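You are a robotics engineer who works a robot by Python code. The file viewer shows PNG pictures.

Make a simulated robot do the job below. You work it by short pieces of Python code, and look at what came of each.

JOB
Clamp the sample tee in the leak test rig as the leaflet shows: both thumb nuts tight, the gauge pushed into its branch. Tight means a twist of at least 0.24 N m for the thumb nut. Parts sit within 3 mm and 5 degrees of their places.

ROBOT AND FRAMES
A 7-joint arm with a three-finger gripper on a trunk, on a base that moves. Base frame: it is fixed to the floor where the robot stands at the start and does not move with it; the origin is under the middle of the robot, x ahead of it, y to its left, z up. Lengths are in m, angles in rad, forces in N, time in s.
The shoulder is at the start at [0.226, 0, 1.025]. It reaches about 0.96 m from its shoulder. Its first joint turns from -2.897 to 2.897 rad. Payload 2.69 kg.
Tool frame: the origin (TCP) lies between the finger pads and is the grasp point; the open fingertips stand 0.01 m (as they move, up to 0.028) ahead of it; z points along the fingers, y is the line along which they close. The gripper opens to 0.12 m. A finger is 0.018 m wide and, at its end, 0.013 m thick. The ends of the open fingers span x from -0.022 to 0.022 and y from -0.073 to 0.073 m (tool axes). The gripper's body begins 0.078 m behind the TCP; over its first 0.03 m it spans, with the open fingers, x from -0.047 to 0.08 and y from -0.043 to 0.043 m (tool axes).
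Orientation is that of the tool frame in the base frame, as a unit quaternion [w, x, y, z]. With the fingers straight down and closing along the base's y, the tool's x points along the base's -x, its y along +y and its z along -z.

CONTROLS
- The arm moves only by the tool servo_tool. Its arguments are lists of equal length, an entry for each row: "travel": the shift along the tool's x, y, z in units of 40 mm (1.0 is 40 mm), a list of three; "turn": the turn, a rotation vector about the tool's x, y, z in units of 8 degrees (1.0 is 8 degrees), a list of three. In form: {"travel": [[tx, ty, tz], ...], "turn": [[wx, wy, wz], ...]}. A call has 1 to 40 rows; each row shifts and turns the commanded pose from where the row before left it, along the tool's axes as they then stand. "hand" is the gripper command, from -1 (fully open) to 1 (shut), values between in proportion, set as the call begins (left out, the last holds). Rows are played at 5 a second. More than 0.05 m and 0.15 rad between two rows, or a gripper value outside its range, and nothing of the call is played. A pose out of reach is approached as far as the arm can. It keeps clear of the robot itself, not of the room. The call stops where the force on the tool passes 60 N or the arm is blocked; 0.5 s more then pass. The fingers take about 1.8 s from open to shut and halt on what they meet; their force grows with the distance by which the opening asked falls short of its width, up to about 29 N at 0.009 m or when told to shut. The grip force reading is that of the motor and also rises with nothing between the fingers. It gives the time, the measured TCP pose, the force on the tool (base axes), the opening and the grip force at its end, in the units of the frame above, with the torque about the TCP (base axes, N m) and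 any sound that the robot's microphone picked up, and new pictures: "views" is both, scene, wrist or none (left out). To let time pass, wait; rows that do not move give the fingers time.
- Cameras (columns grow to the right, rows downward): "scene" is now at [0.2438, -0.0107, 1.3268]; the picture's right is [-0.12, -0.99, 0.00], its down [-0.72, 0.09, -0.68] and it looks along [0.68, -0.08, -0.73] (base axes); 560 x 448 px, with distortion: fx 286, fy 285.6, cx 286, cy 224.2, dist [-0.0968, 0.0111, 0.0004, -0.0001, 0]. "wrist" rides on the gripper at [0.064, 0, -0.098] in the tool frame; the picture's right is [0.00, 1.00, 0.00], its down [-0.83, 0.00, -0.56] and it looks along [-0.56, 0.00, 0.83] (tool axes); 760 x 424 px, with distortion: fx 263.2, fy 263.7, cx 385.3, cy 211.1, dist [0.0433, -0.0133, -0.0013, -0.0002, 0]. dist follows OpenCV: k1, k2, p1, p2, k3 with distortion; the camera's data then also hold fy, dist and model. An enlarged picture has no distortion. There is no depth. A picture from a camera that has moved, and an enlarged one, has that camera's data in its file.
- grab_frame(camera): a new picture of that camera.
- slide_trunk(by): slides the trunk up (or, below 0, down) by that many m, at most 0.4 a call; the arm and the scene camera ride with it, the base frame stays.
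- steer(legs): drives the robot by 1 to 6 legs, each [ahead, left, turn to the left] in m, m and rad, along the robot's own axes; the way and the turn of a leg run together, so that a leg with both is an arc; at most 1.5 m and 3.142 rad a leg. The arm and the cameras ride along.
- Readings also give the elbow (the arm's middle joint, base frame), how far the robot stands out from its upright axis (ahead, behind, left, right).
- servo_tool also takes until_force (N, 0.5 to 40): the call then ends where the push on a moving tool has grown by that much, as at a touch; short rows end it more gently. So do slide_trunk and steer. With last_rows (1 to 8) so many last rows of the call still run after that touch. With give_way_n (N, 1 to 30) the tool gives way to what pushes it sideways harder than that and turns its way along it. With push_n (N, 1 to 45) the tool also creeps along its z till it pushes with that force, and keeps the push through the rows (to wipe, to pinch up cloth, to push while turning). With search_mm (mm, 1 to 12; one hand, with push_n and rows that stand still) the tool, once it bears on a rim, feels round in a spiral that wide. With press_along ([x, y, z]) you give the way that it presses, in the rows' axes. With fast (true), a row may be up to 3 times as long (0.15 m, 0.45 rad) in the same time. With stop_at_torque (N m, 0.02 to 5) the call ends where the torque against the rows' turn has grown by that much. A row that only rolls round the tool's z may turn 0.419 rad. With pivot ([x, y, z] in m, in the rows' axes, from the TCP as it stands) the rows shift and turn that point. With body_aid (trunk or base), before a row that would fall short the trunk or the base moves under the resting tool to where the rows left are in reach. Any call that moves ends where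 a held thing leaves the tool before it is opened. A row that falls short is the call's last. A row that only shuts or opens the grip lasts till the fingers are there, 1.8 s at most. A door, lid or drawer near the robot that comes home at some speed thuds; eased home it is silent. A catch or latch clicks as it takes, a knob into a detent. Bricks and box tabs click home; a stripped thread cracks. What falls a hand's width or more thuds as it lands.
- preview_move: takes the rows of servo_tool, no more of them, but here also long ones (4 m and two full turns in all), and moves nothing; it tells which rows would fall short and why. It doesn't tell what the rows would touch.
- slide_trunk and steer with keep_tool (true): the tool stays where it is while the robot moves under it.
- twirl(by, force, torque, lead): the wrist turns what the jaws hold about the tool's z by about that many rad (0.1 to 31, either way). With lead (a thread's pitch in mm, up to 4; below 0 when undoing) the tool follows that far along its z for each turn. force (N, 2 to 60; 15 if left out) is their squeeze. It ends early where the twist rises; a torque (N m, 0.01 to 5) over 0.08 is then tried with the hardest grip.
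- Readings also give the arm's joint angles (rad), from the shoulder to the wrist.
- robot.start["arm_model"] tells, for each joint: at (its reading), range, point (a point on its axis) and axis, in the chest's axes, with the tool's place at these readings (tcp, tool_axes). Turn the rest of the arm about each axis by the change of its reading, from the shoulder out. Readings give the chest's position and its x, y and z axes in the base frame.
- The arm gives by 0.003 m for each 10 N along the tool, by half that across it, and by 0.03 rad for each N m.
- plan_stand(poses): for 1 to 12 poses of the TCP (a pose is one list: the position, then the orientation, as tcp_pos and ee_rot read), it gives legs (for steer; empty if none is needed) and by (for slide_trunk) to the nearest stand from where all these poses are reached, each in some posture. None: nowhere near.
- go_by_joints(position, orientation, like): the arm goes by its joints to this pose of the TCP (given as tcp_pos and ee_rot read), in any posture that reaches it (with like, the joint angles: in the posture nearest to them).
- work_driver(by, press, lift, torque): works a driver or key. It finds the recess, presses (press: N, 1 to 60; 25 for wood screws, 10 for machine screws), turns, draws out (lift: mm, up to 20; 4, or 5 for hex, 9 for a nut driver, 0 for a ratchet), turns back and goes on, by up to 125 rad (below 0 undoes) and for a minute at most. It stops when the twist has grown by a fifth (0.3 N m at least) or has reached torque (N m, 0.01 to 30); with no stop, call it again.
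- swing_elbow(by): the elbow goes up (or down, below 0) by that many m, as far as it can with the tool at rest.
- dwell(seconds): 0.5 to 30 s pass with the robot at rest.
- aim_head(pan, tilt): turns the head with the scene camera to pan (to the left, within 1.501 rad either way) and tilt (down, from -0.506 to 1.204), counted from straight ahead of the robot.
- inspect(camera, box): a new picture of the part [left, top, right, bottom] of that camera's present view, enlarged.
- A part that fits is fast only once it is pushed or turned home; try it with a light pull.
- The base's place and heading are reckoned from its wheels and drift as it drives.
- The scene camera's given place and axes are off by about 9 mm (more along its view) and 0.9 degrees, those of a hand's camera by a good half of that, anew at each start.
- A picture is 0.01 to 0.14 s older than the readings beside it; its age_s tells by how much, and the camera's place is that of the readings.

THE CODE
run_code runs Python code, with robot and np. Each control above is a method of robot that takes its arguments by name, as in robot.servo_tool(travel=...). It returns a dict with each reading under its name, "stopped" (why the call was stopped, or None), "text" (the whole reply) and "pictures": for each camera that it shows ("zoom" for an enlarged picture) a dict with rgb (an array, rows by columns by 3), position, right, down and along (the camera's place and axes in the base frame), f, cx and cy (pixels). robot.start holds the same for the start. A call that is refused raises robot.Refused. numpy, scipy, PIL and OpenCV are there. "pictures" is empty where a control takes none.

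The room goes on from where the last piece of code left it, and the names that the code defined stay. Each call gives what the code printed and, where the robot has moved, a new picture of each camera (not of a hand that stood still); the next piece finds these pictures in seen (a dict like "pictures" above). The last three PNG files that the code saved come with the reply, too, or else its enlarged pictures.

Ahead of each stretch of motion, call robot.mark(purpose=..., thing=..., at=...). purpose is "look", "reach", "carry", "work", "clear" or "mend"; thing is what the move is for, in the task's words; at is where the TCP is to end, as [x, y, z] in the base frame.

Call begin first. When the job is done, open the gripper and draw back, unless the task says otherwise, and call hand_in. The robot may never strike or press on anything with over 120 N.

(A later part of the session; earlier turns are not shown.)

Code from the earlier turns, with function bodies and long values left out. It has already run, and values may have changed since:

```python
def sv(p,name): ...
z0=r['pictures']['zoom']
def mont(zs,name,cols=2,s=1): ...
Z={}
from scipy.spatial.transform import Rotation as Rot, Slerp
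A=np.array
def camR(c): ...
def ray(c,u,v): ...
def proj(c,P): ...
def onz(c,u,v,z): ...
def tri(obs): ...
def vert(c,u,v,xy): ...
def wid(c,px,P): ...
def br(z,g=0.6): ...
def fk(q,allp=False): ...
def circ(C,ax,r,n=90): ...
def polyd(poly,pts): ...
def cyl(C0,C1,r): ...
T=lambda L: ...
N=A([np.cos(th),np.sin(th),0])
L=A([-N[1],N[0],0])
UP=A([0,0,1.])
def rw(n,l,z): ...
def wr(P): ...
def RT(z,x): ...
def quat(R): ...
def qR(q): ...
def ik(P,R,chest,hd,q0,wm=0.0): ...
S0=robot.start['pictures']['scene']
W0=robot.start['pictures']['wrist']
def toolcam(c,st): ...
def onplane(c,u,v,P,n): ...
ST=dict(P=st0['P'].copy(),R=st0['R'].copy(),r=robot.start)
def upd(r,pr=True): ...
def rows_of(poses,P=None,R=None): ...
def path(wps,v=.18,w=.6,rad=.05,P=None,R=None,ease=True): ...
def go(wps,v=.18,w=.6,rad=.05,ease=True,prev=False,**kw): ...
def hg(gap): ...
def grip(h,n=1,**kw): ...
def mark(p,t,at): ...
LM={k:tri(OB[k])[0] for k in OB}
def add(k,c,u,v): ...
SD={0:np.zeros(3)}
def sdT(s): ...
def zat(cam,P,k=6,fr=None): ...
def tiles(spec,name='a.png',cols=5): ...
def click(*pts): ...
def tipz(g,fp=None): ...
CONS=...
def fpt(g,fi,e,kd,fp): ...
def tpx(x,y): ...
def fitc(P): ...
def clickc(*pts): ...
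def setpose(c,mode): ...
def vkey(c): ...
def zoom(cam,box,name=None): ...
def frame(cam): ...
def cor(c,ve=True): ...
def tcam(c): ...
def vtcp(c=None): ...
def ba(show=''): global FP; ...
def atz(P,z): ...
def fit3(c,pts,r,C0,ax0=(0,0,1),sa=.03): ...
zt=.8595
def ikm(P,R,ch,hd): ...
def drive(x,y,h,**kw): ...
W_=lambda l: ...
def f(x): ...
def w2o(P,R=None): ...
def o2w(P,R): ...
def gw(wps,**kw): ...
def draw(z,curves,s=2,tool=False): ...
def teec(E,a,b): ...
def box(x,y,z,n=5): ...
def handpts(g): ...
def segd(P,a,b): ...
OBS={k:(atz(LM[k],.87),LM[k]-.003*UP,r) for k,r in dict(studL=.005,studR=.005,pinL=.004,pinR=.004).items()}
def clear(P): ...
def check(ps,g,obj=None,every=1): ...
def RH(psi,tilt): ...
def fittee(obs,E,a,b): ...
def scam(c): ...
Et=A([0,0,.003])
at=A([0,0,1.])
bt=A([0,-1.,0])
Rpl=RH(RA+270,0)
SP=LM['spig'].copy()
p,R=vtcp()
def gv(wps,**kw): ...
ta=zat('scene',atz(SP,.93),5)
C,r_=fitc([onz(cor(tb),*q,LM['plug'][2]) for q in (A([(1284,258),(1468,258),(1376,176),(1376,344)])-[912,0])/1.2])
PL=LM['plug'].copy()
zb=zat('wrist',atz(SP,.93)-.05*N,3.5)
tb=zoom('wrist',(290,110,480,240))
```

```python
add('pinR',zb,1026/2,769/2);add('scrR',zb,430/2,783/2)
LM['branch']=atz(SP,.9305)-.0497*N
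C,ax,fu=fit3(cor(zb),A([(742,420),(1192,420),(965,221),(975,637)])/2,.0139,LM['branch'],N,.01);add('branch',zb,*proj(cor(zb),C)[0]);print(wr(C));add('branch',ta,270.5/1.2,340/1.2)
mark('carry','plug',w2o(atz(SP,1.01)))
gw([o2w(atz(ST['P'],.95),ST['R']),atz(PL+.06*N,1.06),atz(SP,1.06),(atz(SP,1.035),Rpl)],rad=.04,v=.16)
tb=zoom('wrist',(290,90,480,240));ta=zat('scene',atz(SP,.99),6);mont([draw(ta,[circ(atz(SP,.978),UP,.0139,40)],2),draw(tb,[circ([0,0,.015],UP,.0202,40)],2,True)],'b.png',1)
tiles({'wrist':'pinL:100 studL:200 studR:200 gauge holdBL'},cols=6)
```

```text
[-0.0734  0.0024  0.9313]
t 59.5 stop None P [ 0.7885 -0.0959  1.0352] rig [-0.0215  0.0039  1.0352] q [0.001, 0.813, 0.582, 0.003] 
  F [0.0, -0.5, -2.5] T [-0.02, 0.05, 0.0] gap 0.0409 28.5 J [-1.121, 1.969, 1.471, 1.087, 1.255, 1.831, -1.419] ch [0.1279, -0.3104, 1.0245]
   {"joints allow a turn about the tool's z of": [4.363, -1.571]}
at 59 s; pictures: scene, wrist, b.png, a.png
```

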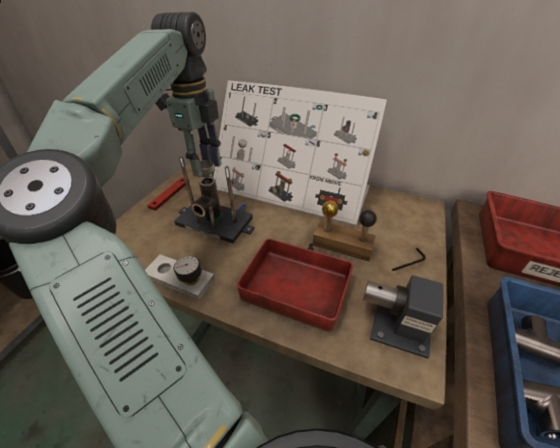

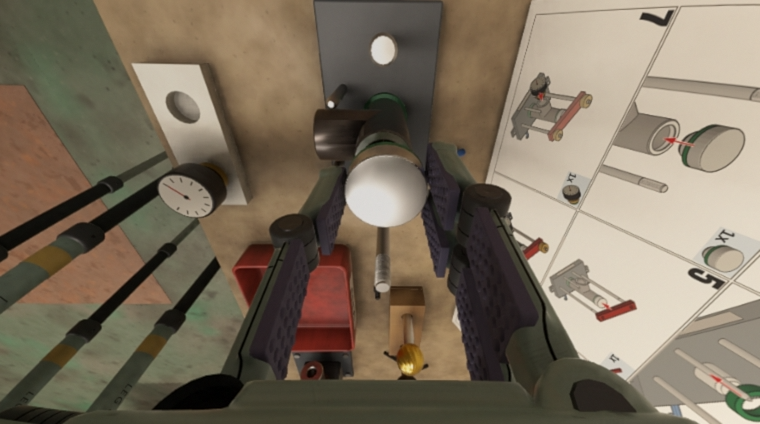

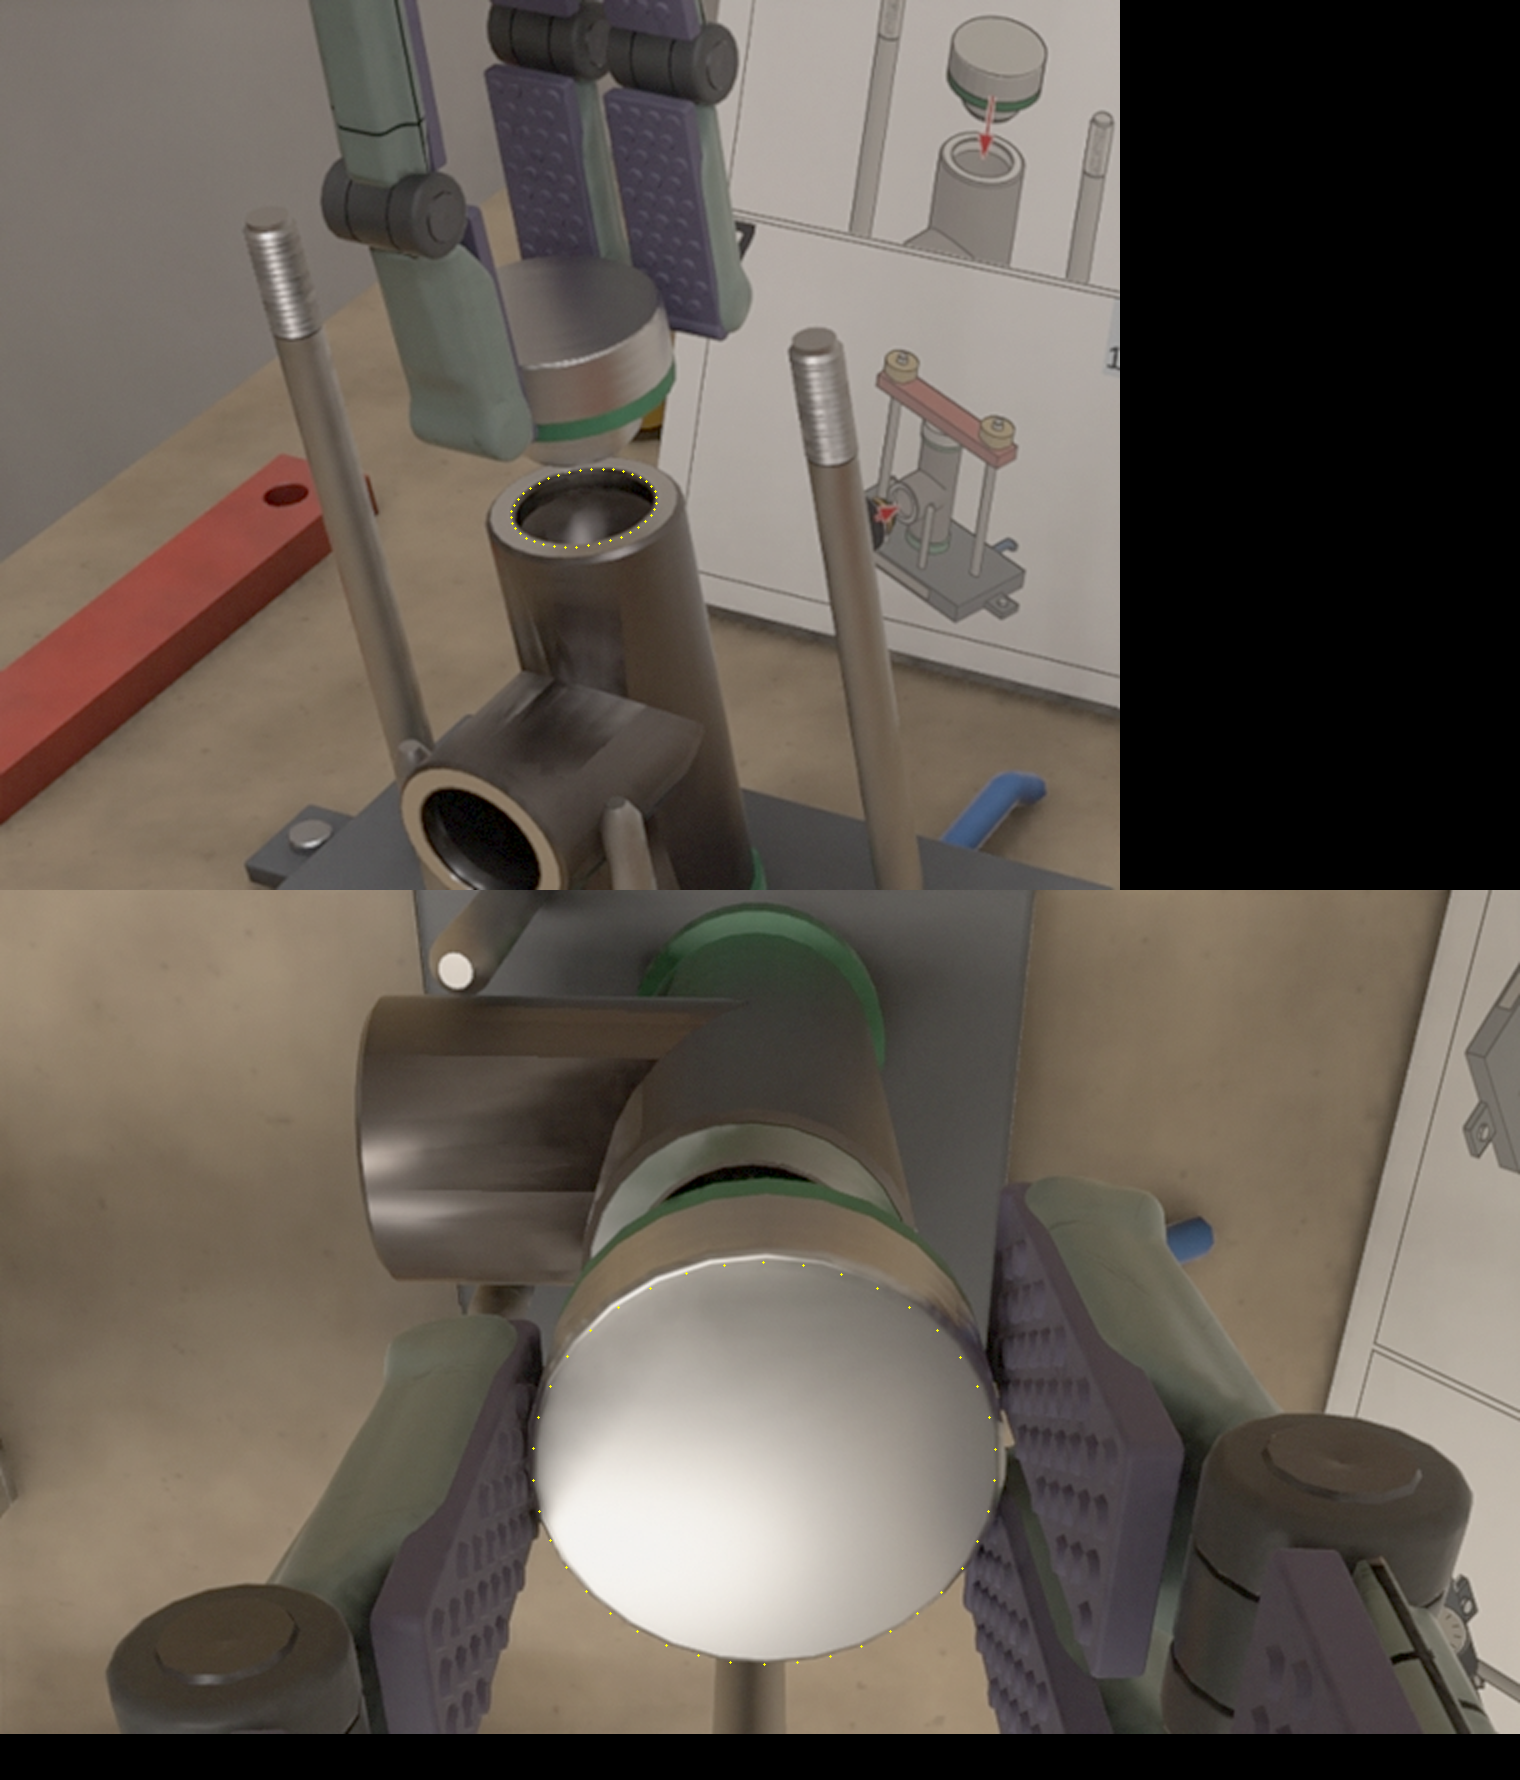

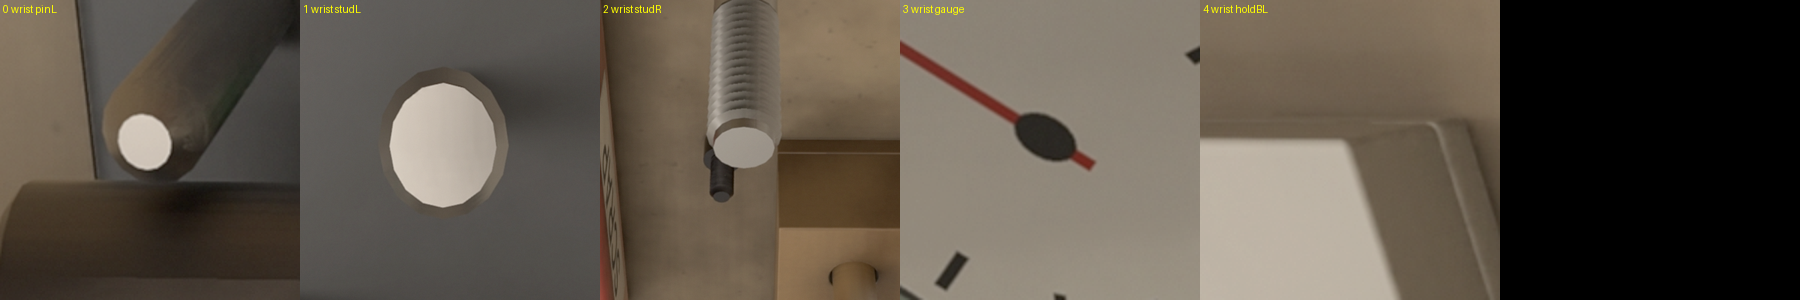

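```python
click((145,142),(443,145),(744,148),(1045,137),(1347,139));add('studL',ta,267/2,219/2);add('studR',ta,815/2,340/2);add('teeT',ta,584/2,507/2)
C,ax,fu=fit3(cor(tb),W_([(752,1123),(660,1152),(600,1235),(840,1150),(897,1213)]),.0178,LM['teeT'],UP,.005);add('teeT',tb,*proj(cor(tb),C)[0]);print(wr(C),fu)
ba('teeT branch');p,R=vtcp();print(wr(p),R.T@(LM['teeT']-p))
TT=(LM['teeT']+LM['spig'])/2-Rpl@A([.0005,.0002,0])
if np.linalg.norm((p-TT)[:2])<.004:
    gv([(atz(TT,1.029),Rpl),(atz(TT,1.006),Rpl)],v=.02,rad=.002,until_force=9,ease=False)
tb=zoom('wrist',(290,90,480,240));ta=zat('scene',atz(SP,.99),6);mont([br(ta),draw(tb,[circ([0,0,.015],UP,.0202,40)],1,True)],'b.png',2,1.2)
```

```text
[-0.0229  0.0007  0.9742] [ 0.5 -0.2 -0.  -0.6  0.2  0.  -0. ]
cost 46.3 cal [[0.4, -1.6, -1.3, 1.3, -4.3, -1.9], [-3.5, 3.7, 2.9, -1.7, -1.9, -1.1]] 
sd [[-0.0, -2.0, 0.3]] ve max [0.5 1.1 1.  1.4 0.6 1.2]
teeT [-0.0225  0.0018  0.978 ] [0.4 0.4 0.8] [0.1 0.1 0. ]
branch [-0.0725  0.0019  0.9307] [0.7 0.7 0.8] [0.  0.1]
[-0.0214  0.0009  1.0352] [ 0.0009 -0.0013  0.0572]
t 61.3 stop None P [ 0.7859 -0.0947  1.0087] rig [-0.0244  0.0042  1.0087] q [0.003, 0.815, 0.579, 0.002] 
  F [-0.5, -0.1, 3.5] T [-0.03, 0.09, -0.02] gap 0.0409 29.2 J [-1.148, 1.934, 1.482, 1.152, 1.269, 1.789, -1.431] ch [0.1275, -0.3107, 1.0247]
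   {"joints allow a turn about the tool's z of": [4.363, -1.571]}
at 61 s; pictures: scene, wrist, b.png
```

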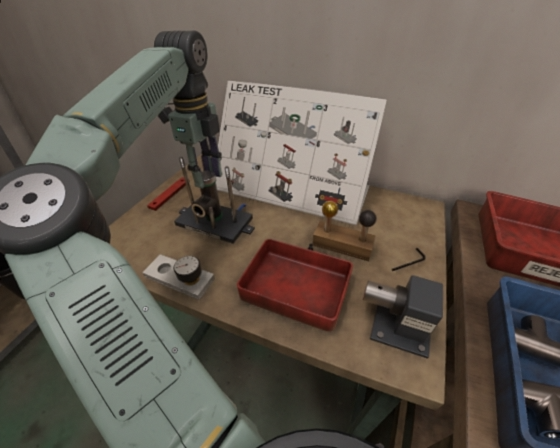

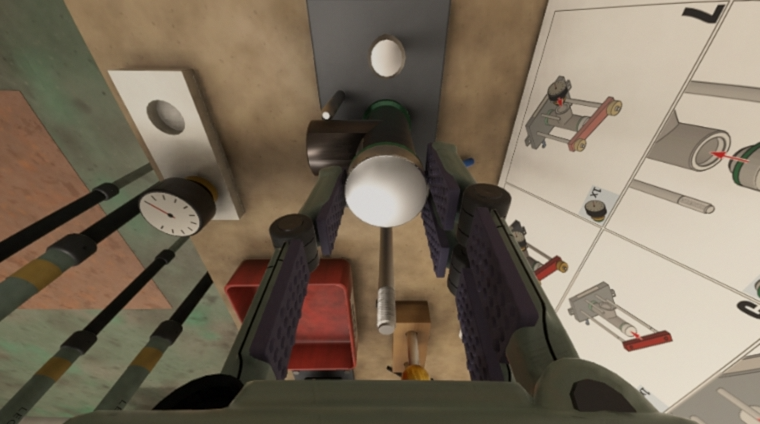

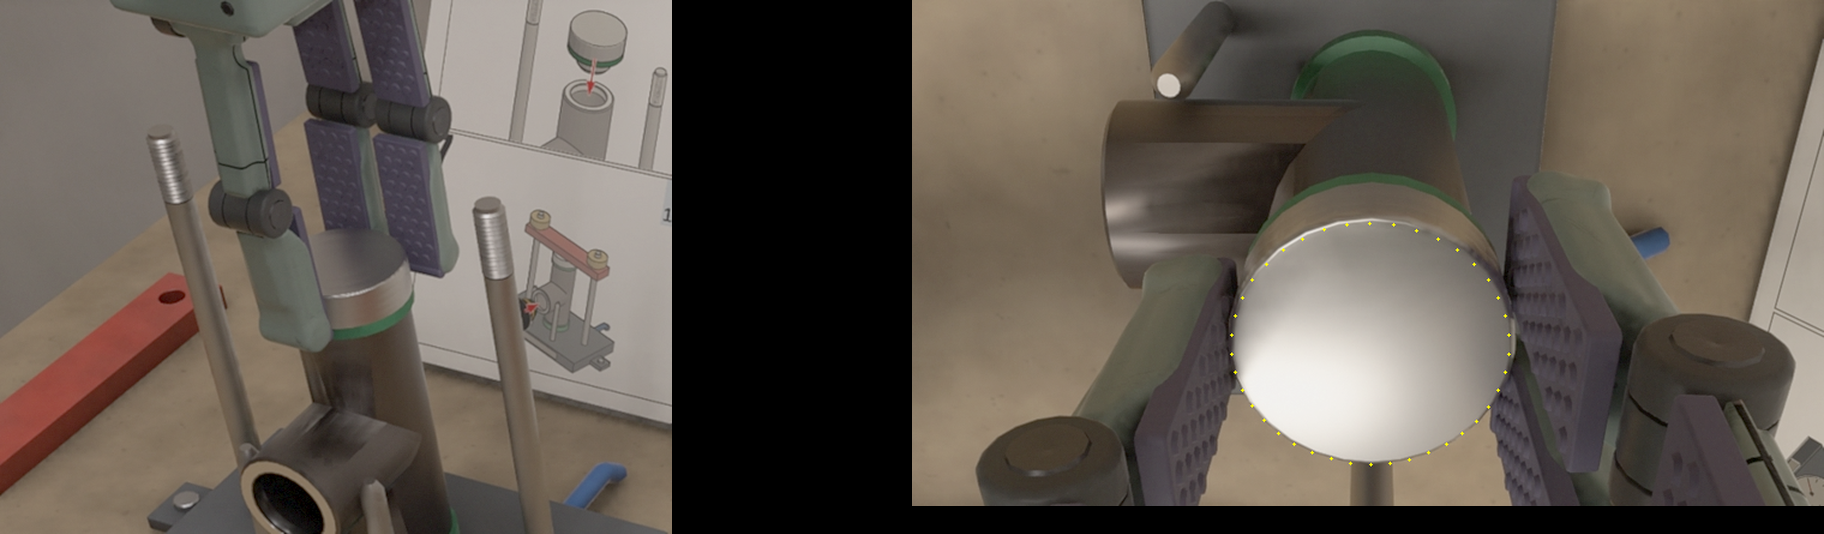

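```python
c=cor(Z['nuts'])
for k,p,pf,pb in [('nutF',(820-560,162),(822-560,190),(822-560,229)),('nutN',(849-560,287),(850-560,317),(850-560,357))]:
    for z in(.872,.874,.876):
        P=onz(c,*p,z);e=onz(c,*pf,z);print(k,wr(P),wid(c,108 if k=='nutF' else 114,P),vert(c,*pb,e)[2])
    LM[k]=onz(c,*p,.874);add(k,Z['nuts'],*p)
S0['cam']='scene';S0['stand']=0;W0['cam']='wrist';W0['stand']=0
print('wall',[wr(onz(cor(S0),*p,0)) for p in[(110,272),(190,283)]],[wr(onz(cor(W0),*p,0)) for p in[(380,224),(500,252),(200,172)]])
print('bench back',[wr(onz(cor(Z['tee2']),*(A(p)/1.5),zt)) for p in[(130,82),(780,91)]],[wr(onz(c,*p,zt)) for p in[(45,98),(330,130)]])
print('leaf top',wr(onplane(cor(S0),283,43,LM['leafBL'],L)))
Z['wr']=zoom('scene',(130,5,250,190));mont([br(Z['wr'])],'a.png',1,2)
```

```text
nutF [0.2429 0.167  0.872 ] 0.03201015840932446 0.859595554506445
nutF [0.2393 0.1659 0.874 ] 0.03186797310919884 0.8616506535716493
nutF [0.2357 0.1648 0.876 ] 0.031725787809073216 0.8637057526368535
nutN [0.1765 0.1401 0.872 ] 0.03199340226374494 0.8595350451742698
nutN [0.1732 0.1391 0.874 ] 0.0318512913924165 0.8615904130146999
nutN [0.1699 0.1381 0.876 ] 0.03170918052108807 0.86364578085513
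wall [array([0.0675, 1.0685, 0.    ]), array([0.1079, 0.5842, 0.    ])] [array([0.305, 0.391, 0.   ]), array([0.2669, 1.0791, 0.    ]), array([ 0.2977, -0.466 ,  0.    ])]
bench back [array([ 0.2882, -0.3863,  0.8595]), array([ 0.2884, -0.5463,  0.8595])] [array([0.2903, 0.251 , 0.8595]), array([0.2891, 0.1583, 0.8595])]
leaf top [0.2173 0.0871 1.129 ]
at 61 s; pictures: a.png
```

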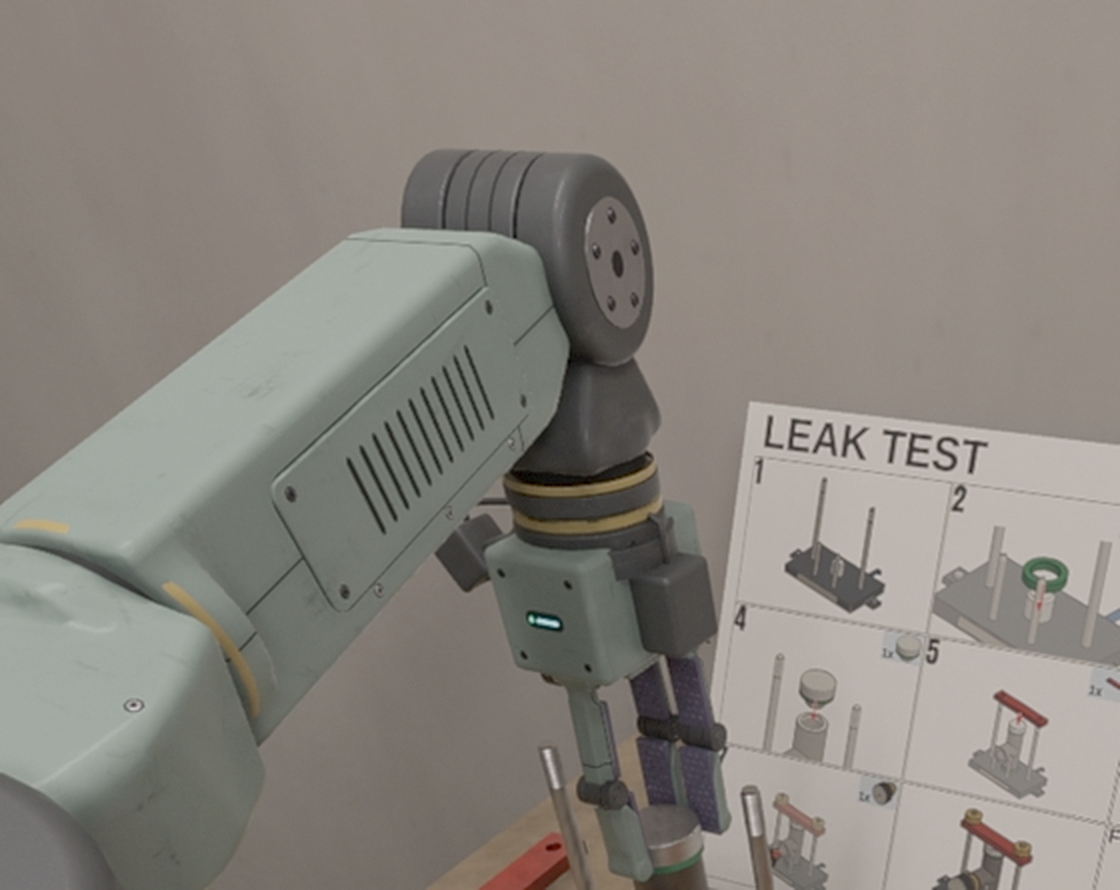

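```python
for k,p in[('nutF',(260,162)),('nutN',(289,287))]:LM[k]=onz(cor(Z['nuts']),*p,.872)
CONS.append(lambda M:(M['nutF'][2]-M['nutN'][2])/.0003)
mark('clear','plug',atz(ST['P'],1.075))
grip(hg(.054))
go([(atz(ST['P'],1.075),ST['R'])],v=.16)
BC=(LM['barN']+LM['barF'])/2
mark('reach','red clamp bar',w2o(atz(BC,.889)))
if ST['P'][2]>1.068:
    hd=-.33;b_=rw(-.40,-.01,0)-.226*A([np.cos(hd),np.sin(hd),0])
    drive(b_[0],b_[1],hd);STAND=2;SD[2]=SD[1].copy()
    tiles({'scene':'studL studR scrL scrR gauge holdFR leafBR branch barN barF nutN nutF','wrist':'barN:130 barF:130 nutN:150 nutF:150 leafBL:130 scrL:130'},cols=6)
```

```text
t 62.8 stop None P [ 0.7862 -0.0947  1.0089] rig [-0.0241  0.0043  1.0089] q [0.002, 0.815, 0.579, 0.001] 
  F [0.2, 0.5, 0.4] T [0.0, 0.02, 0.03] gap 0.0545 0.0 J [-1.148, 1.936, 1.482, 1.15, 1.267, 1.789, -1.431] ch [0.1279, -0.3106, 1.0245]
   {'mean force': [-0.16, -0.24, -0.68], "joints allow a turn about the tool's z of": [4.363, -1.571]}
t 64.5 stop None P [ 0.7881 -0.0942  1.0721] rig [-0.0225  0.0054  1.0721] q [0.002, 0.814, 0.581, 0.001] 
  F [0.3, 0.3, 1.0] T [0.01, 0.01, 0.01] gap 0.0545 0.0 J [-1.082, 2.014, 1.464, 0.984, 1.243, 1.89, -1.361] ch [0.1279, -0.3105, 1.0244]
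   {"joints allow a turn about the tool's z of": [4.363, -1.571]}
t 68.1 stop None P [1.0176 0.1407 1.0698] rig [0.1186 0.302  1.0698] q [0.001, 0.863, 0.504, 0.001] 
  F [0.4, 0.7, -0.6] T [0.0, 0.03, -0.01] gap 0.0545 0.0 J [-1.084, 2.014, 1.464, 0.988, 1.243, 1.89, -1.363] ch [0.3296, 0.0442, 1.0238]
[0.2117, 0.0833, -0.321]
at 68 s; pictures: scene, wrist, a.png
```

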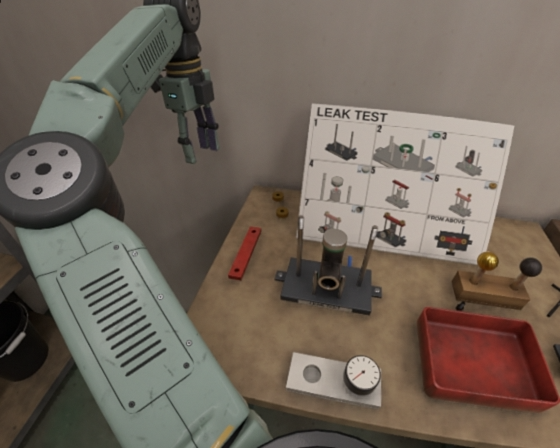

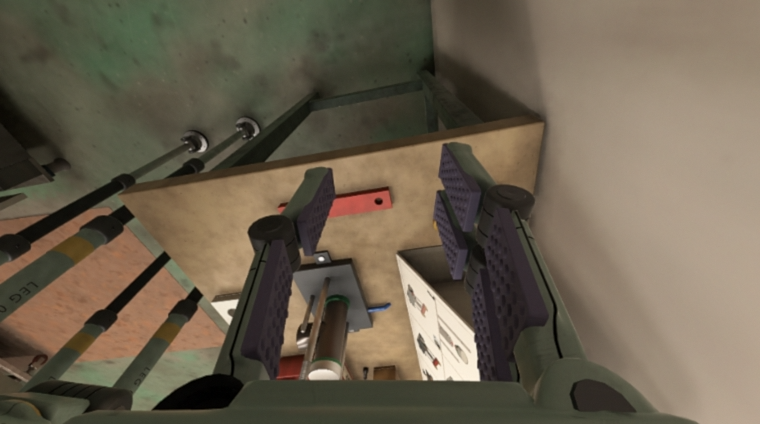

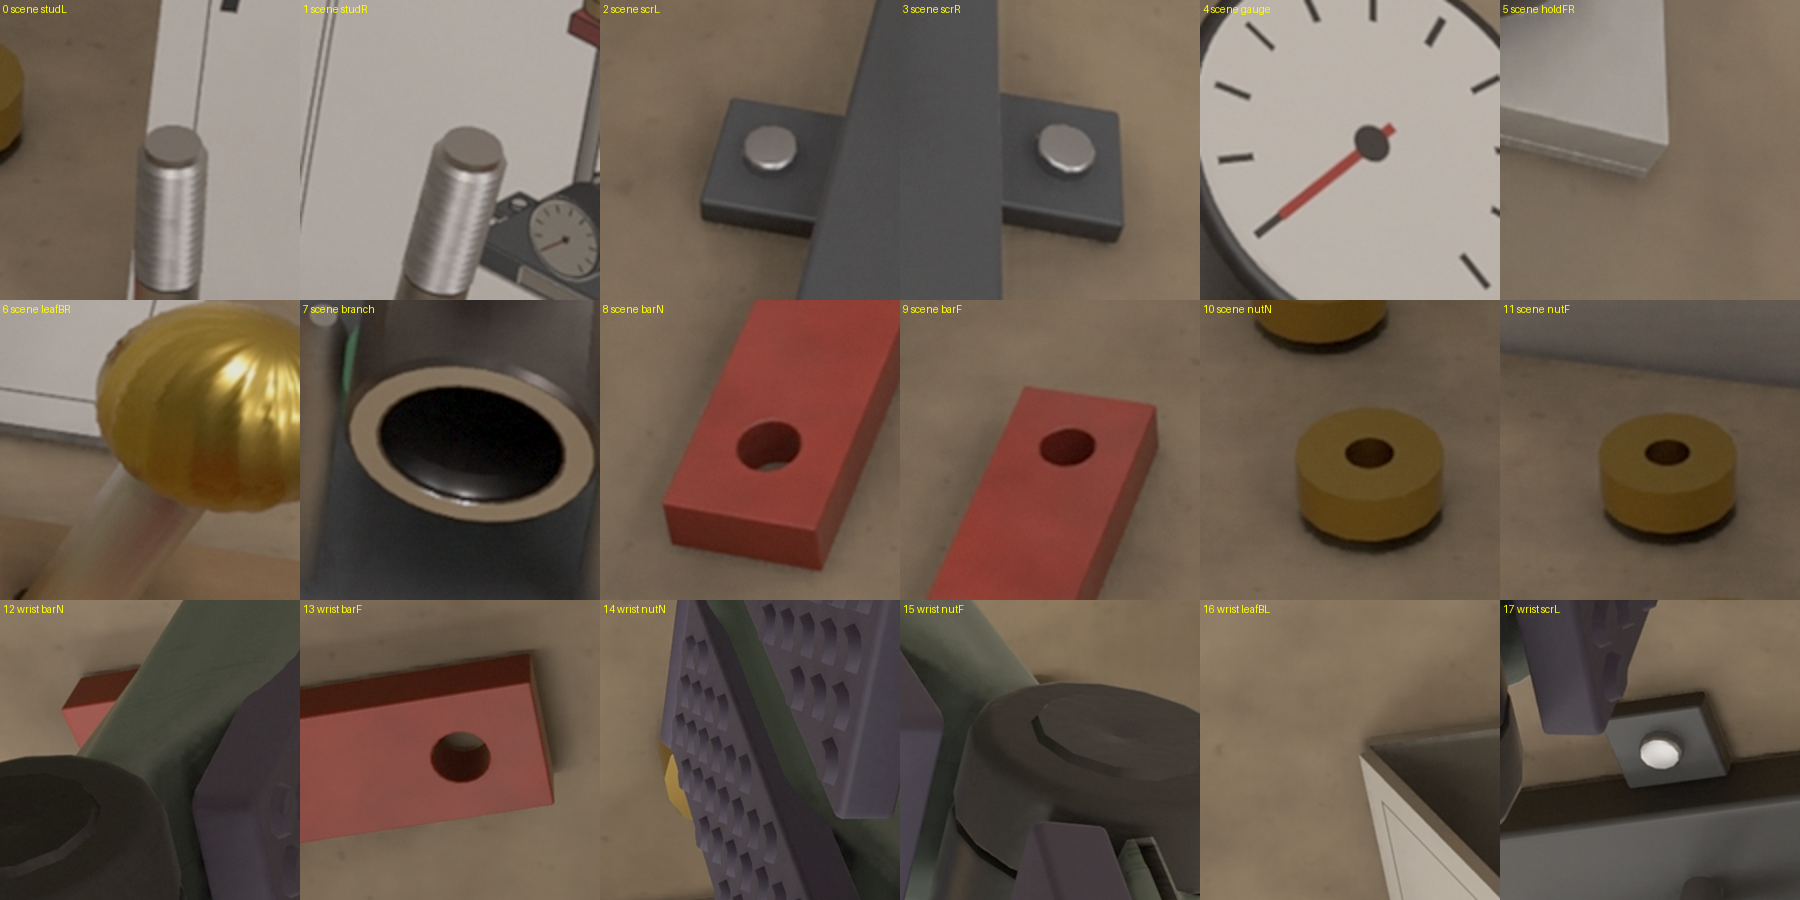

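```python
click((173,145),(472,147),(771,145),(1067,146),(1372,143),(1669,144),(471,444),(769,446),(1067,447),(1369,453),(1667,452),(460,757),(1360,754),(1660,754))
fr=frame('scene');fw=frame('wrist')
LM['leafTL']=rw(.22,.087,1.13);add('leafTL',Z['wr'],750/2,401/2);z0.update(cam='scene',stand=0);add('leafTL',z0,47,45)
ba('nutN nutF barN barF leafTL leafBL branch')
print('wall',[wr(onz(cor(fw),*p,0)) for p in[(430,2),(433,62)]])
BC=(LM['barN']+LM['barF'])/2;d=LM['barF']-LM['barN'];BA_=np.degrees(np.arctan2(d[1],d[0]));print(BA_,np.linalg.norm(d));Rb=RH(BA_+180,0)
gw([atz(BC+.02*L,.99),(atz(BC,.94),Rb),(atz(BC,.92),Rb)],hand=hg(.044))
tiles({'wrist':'barN:130 barF:130 nutN:150 leafBL:130 scrL:130 pinL:130'},cols=6)
```

```text
cost 47.8 cal [[0.4, -1.7, -1.3, 1.1, -4.1, -1.8], [-3.5, 3.8, 3.0, -1.7, -2.1, -1.1]] 
sd [[-0.0, -2.0, 0.3], [-0.7, 0.7, 0.8]] ve max [0.5 1.1 1.1 1.5 0.6 1.2]
barN [-0.0335  0.1885  0.8713] [0.5 0.4 0.6] [0.2 0.1 0.1 0.2 0.1 0.1 0.1 0.1]
barF [0.0864 0.1884 0.8713] [0.5 0.5 0.6] [0.3 0.  0.3 0.1 0.  0.  0.1 0.1]
leafBL [0.0932 0.0872 0.8644] [0.5 0.5 0.6] [0.3 0.4 1.4 0.2 0.1]
branch [-0.0724  0.0019  0.9306] [0.6 0.5 0.8] [0.  0.1 0.1]
nutF [0.2363 0.165  0.8757] [4.6 0.8 2.9] [0.1 0.1]
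nutN [0.1705 0.1383 0.8757] [4.1 0.7 2.9] [0.1 0. ]
leafTL [0.2448 0.0878 1.124 ] [4.8 0.9 1.5] [0.1 0.1]
wall [array([0.2923, 0.4189, 0.    ]), array([0.2892, 0.2406, 0.    ])]
-18.940591730158747 0.11989684255276731
t 71.3 stop None P [0.8927 0.0598 0.9207] rig [0.0266 0.185  0.9207] q [0.0, 0.986, -0.165, 0.0] 
  F [-1.2, 0.8, -0.1] T [0.01, 0.0, 0.04] gap 0.0434 0.1 J [-1.382, 1.796, 1.395, 1.852, 1.304, 1.674, -0.496] ch [0.3286, 0.0433, 1.0248]
   {"joints allow a turn about the tool's z of": [3.491, -1.92]}
at 71 s; pictures: scene, wrist, a.png
```

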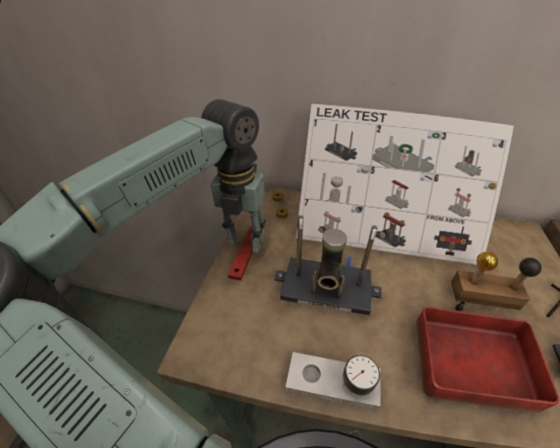

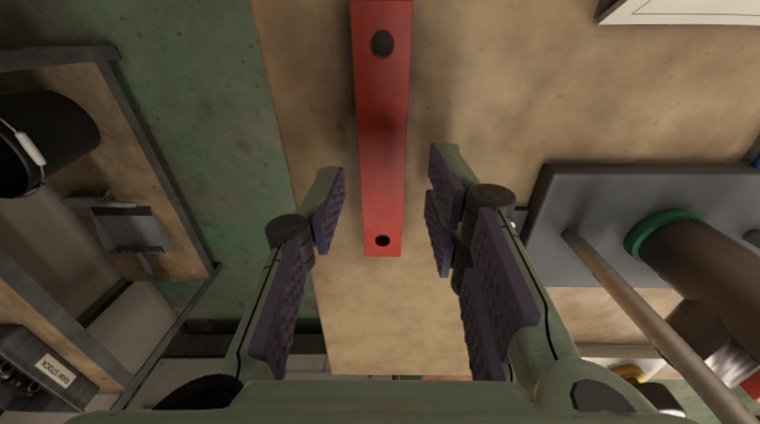

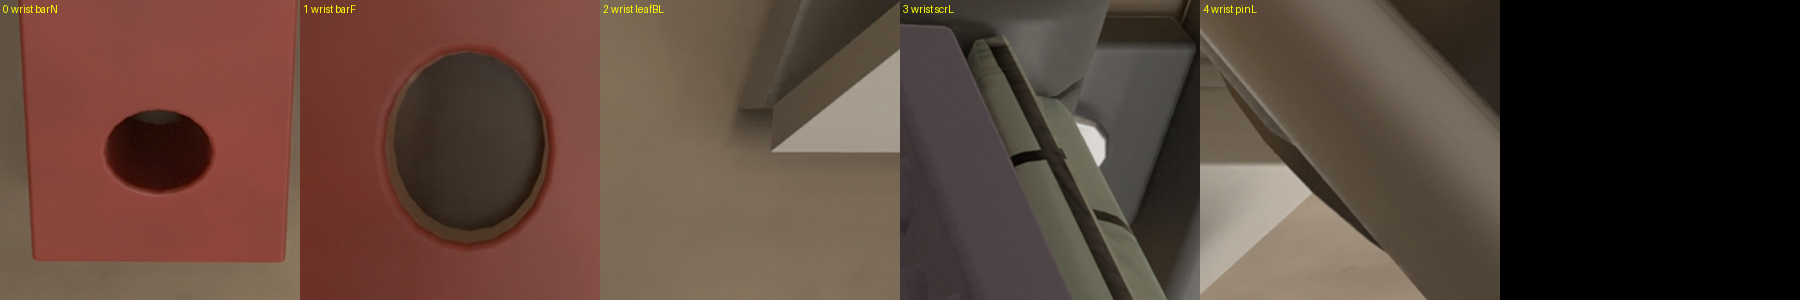

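```python
clickc((103,151),(216,151),(160,109),(160,194));clickc((382,146),(553,146),(468,45),(468,248));click((771,152))
ba('barN barF');BC=(LM['barN']+LM['barF'])/2
gv([(atz(BC,.908),Rb),(atz(BC,.889),Rb)],v=.05,rad=.005)
grip(1,2)
tb=zoom('wrist',(150,10,620,290));mont([br(tb)],'b.png',1,1.5)
```

```text
barN dia 0.0118
barF dia 0.0117
cost 48.3 cal [[0.4, -1.7, -1.2, 0.9, -4.1, -1.9], [-3.4, 3.9, 3.0, -1.5, -2.0, -1.1]] 
sd [[0.0, -2.0, 0.2], [-0.4, 1.2, 1.4]] ve max [0.5 1.1 1.  1.5 0.6 1.1]
barN [-0.0335  0.1885  0.8713] [0.5 0.4 0.6] [0.2 0.1 0.1 0.2 0.1 0.1 0.1 0.1 0. ]
barF [0.0865 0.1884 0.8713] [0.5 0.5 0.6] [0.3 0.1 0.3 0.1 0.  0.  0.1 0.2 0.1]
t 72.6 stop None P [0.8949 0.0607 0.8894] rig [0.0284 0.1866 0.8894] q [0.001, 0.986, -0.164, 0.0] 
  F [-0.1, -0.2, 0.3] T [-0.01, -0.01, 0.04] gap 0.0434 0.0 J [-1.384, 1.758, 1.447, 1.871, 1.354, 1.63, -0.499] ch [0.3286, 0.0433, 1.0248]
   {"joints allow a turn about the tool's z of": [3.491, -2.443]}
t 73.8 stop None P [0.8948 0.0608 0.8895] rig [0.0283 0.1866 0.8895] q [0.0, 0.986, -0.168, 0.0] 
  F [-0.8, 0.1, 0.1] T [0.0, 0.02, 0.06] gap 0.0281 28.7 J [-1.384, 1.758, 1.447, 1.873, 1.354, 1.632, -0.492] ch [0.3286, 0.0433, 1.0248]
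   {'mean force': [-0.03, 0.1, -0.25], "joints allow a turn about the tool's z of": [3.491, -2.443]}
at 74 s; pictures: scene, wrist, b.png
```

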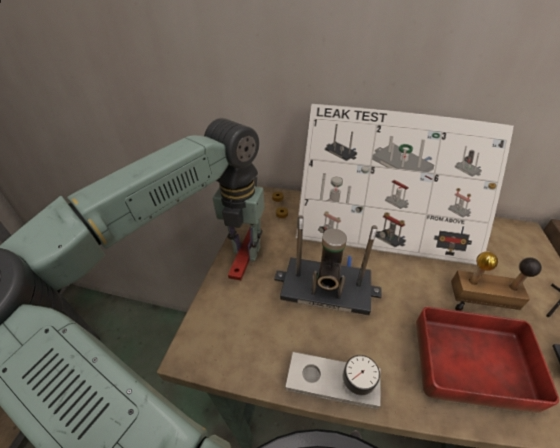

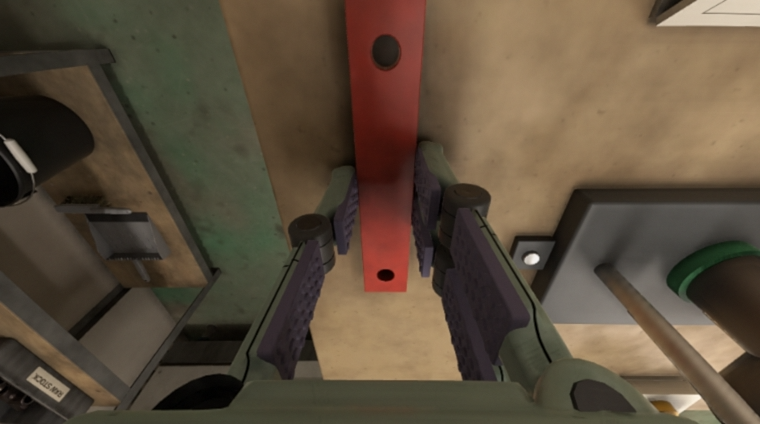

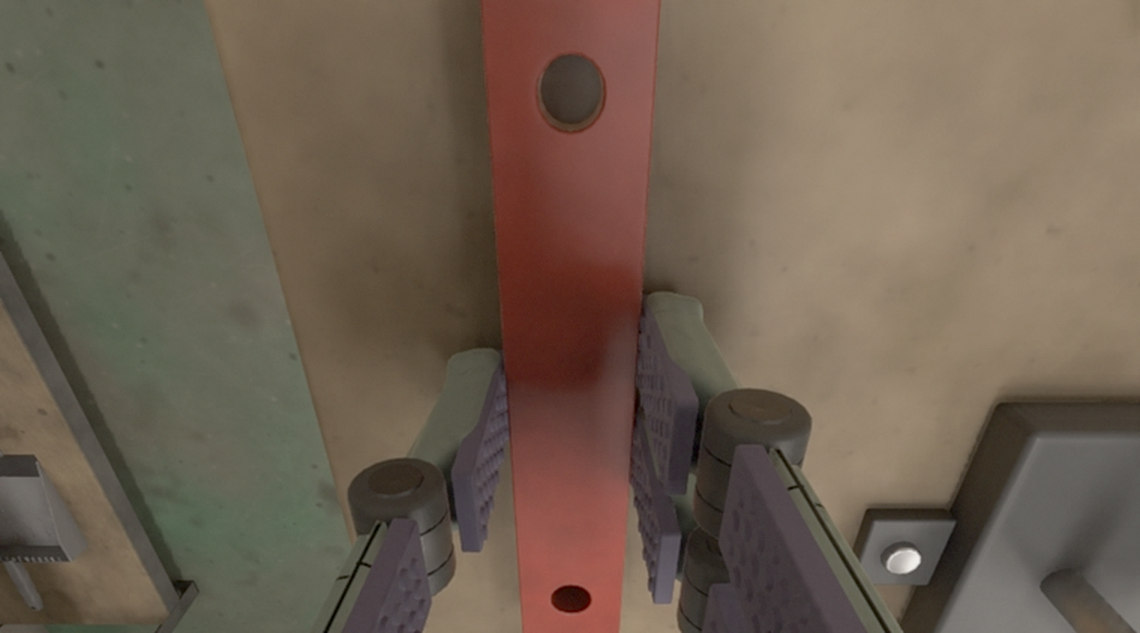

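```python
SP=(LM['studL']+LM['studR'])/2;d=LM['studL']-LM['studR'];RA=np.degrees(np.arctan2(d[1],d[0]))-90;Rpl=RH(RA+270,0)
barP=box((-.076,.076),(-.014,.014),(.018,.03),9);OBS['tee']=(atz(SP,.88),atz(SP,.985),.023)
mark('carry','red clamp bar',w2o(atz(SP,1.024)))
wp=[(atz(BC,.96),Rb),(atz(BC-.02*L-.02*N,1.088),RH(RA+215,0)),(atz(SP+.01*L,1.088),Rpl),(atz(SP,1.068),Rpl)]
check(path([w2o(*w) for w in wp],rad=.04),.028,barP,2);r=gw(wp,rad=.04,prev=True)
if 'every row is in reach' in r['text']:
    gw(wp,rad=.04)
    h1=zoom('wrist',(322,15,450,87));h2=zoom('wrist',(322,235,450,307));ta=zat('scene',atz(SP,1.02),4);mont([br(h1),br(h2),br(ta)],'b.png',2,1.2)
```

```text
0 [0.027 0.188 0.903] [-1.38  1.77  1.43  1.86  1.33  1.65 -0.49] 0.0 ('bench', 16) ('bench', 13)
2 [0.025 0.187 0.964] [-1.38  1.86  1.35  1.8   1.23  1.71 -0.49] 0.0 ('bench', 77) ('bench', 74)
4 [0.018 0.18  1.012] [-1.38  1.93  1.28  1.76  1.15  1.77 -0.71] 0.0 ('studL', 78) ('studL', 86)
6 [0.011 0.172 1.059] [-1.37  1.99  1.21  1.71  1.09  1.84 -0.94] 0.0 ('studL', 75) ('studL', 64)
8 [0.004 0.15  1.084] [-1.36  2.03  1.16  1.7   1.04  1.87 -1.22] 0.0 ('studL', 62) ('studL', 42)
10 [-0.003  0.116  1.088] [-1.32  2.03  1.13  1.75  1.01  1.87 -1.55] 0.0 ('studL', 43) ('studL', 29)
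12 [-0.01   0.079  1.088] [-1.27  2.03  1.1   1.81  0.99  1.87 -1.89] 0.0 ('studL', 34) ('studL', 28)
14 [-0.017  0.041  1.088] [-1.21  2.03  1.07  1.85  0.97  1.87 -2.23] 0.0 ('studL', 33) ('studL', 28)
16 [-0.023  0.008  1.08 ] [-1.15  2.02  1.06  1.89  0.97  1.86 -2.51] 0.0 ('studL', 39) ('studL', 21)
17 [-0.023  0.002  1.068] [-1.13  2.    1.08  1.92  0.98  1.84 -2.54] 0.0 ('tee', 35) ('studL', 9)
18 rows: every row is in reach
t 78.0 stop None P [ 0.7889 -0.0975  1.0686] rig [-0.0206  0.0026  1.0686] q [0.002, 0.815, 0.579, 0.0] 
  F [-0.1, 0.1, -4.2] T [0.0, -0.01, 0.01] gap 0.0281 28.8 J [-1.162, 2.037, 1.096, 1.922, 0.958, 1.798, -2.506] ch [0.3288, 0.0432, 1.0253]
   {"joints allow a turn about the tool's z of": [5.585, -0.349]}
at 78 s; pictures: scene, wrist, b.png
```

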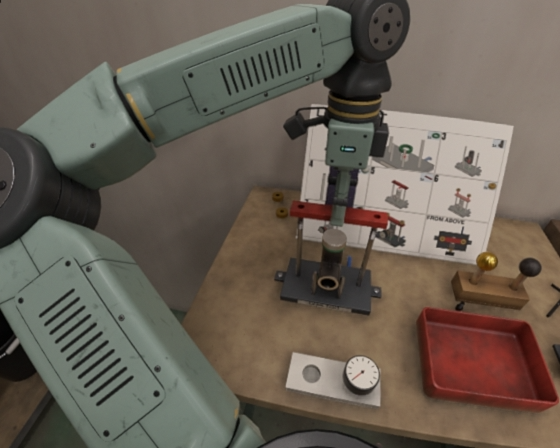

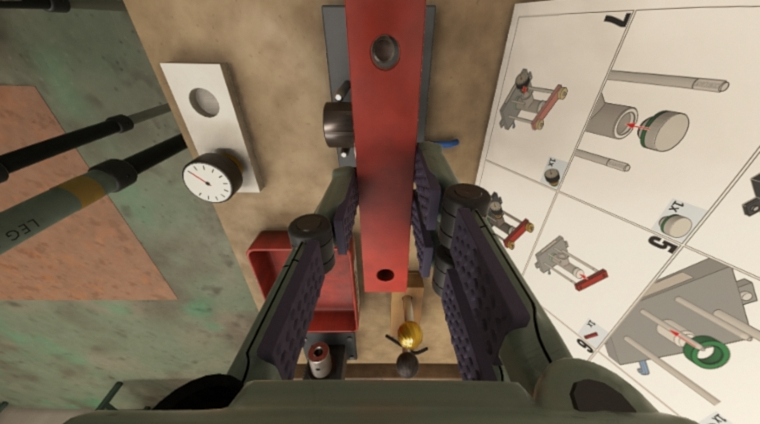

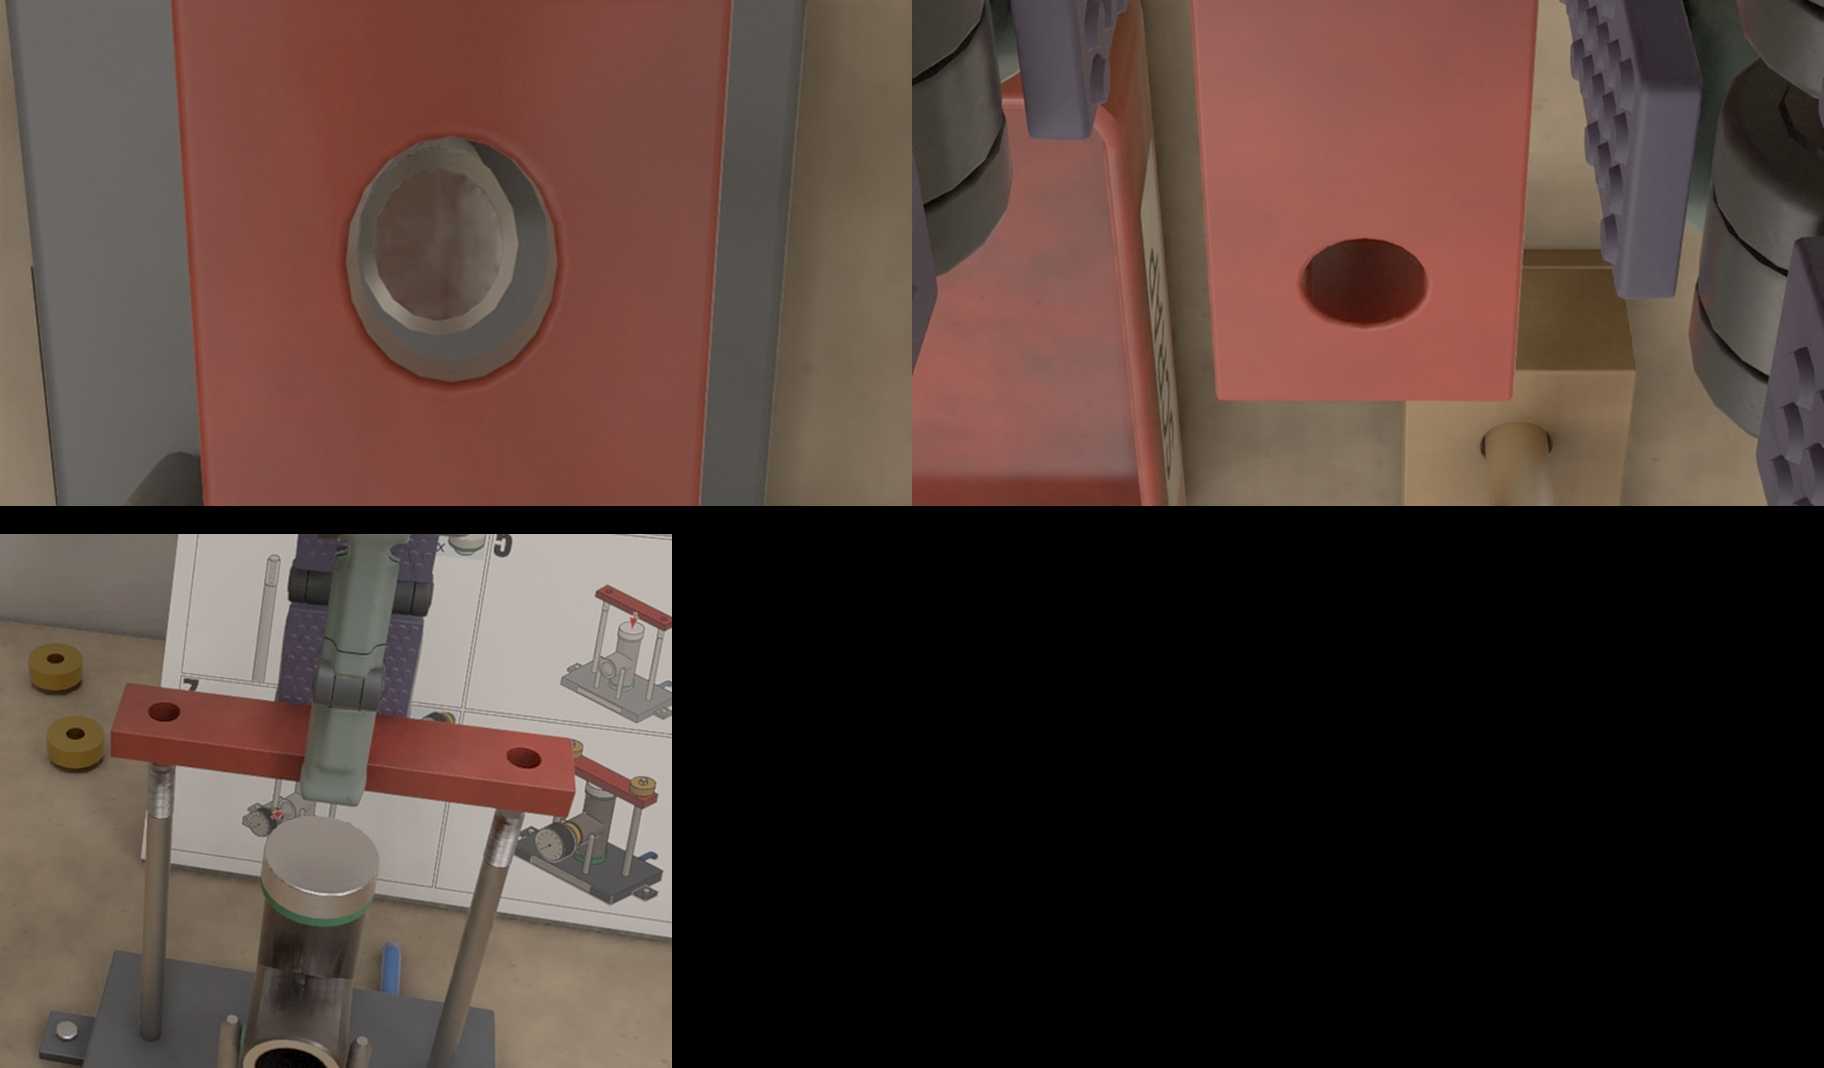

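```python
add('studL',h1,438/1.2,244/1.2);add('scrL',ta,66/1.2,(1030-534)/1.2)
tiles({'wrist':'pinL pinR gauge holdBL holdFL leafBL'},cols=6)
```

```text
at 78 s; pictures: a.png
```

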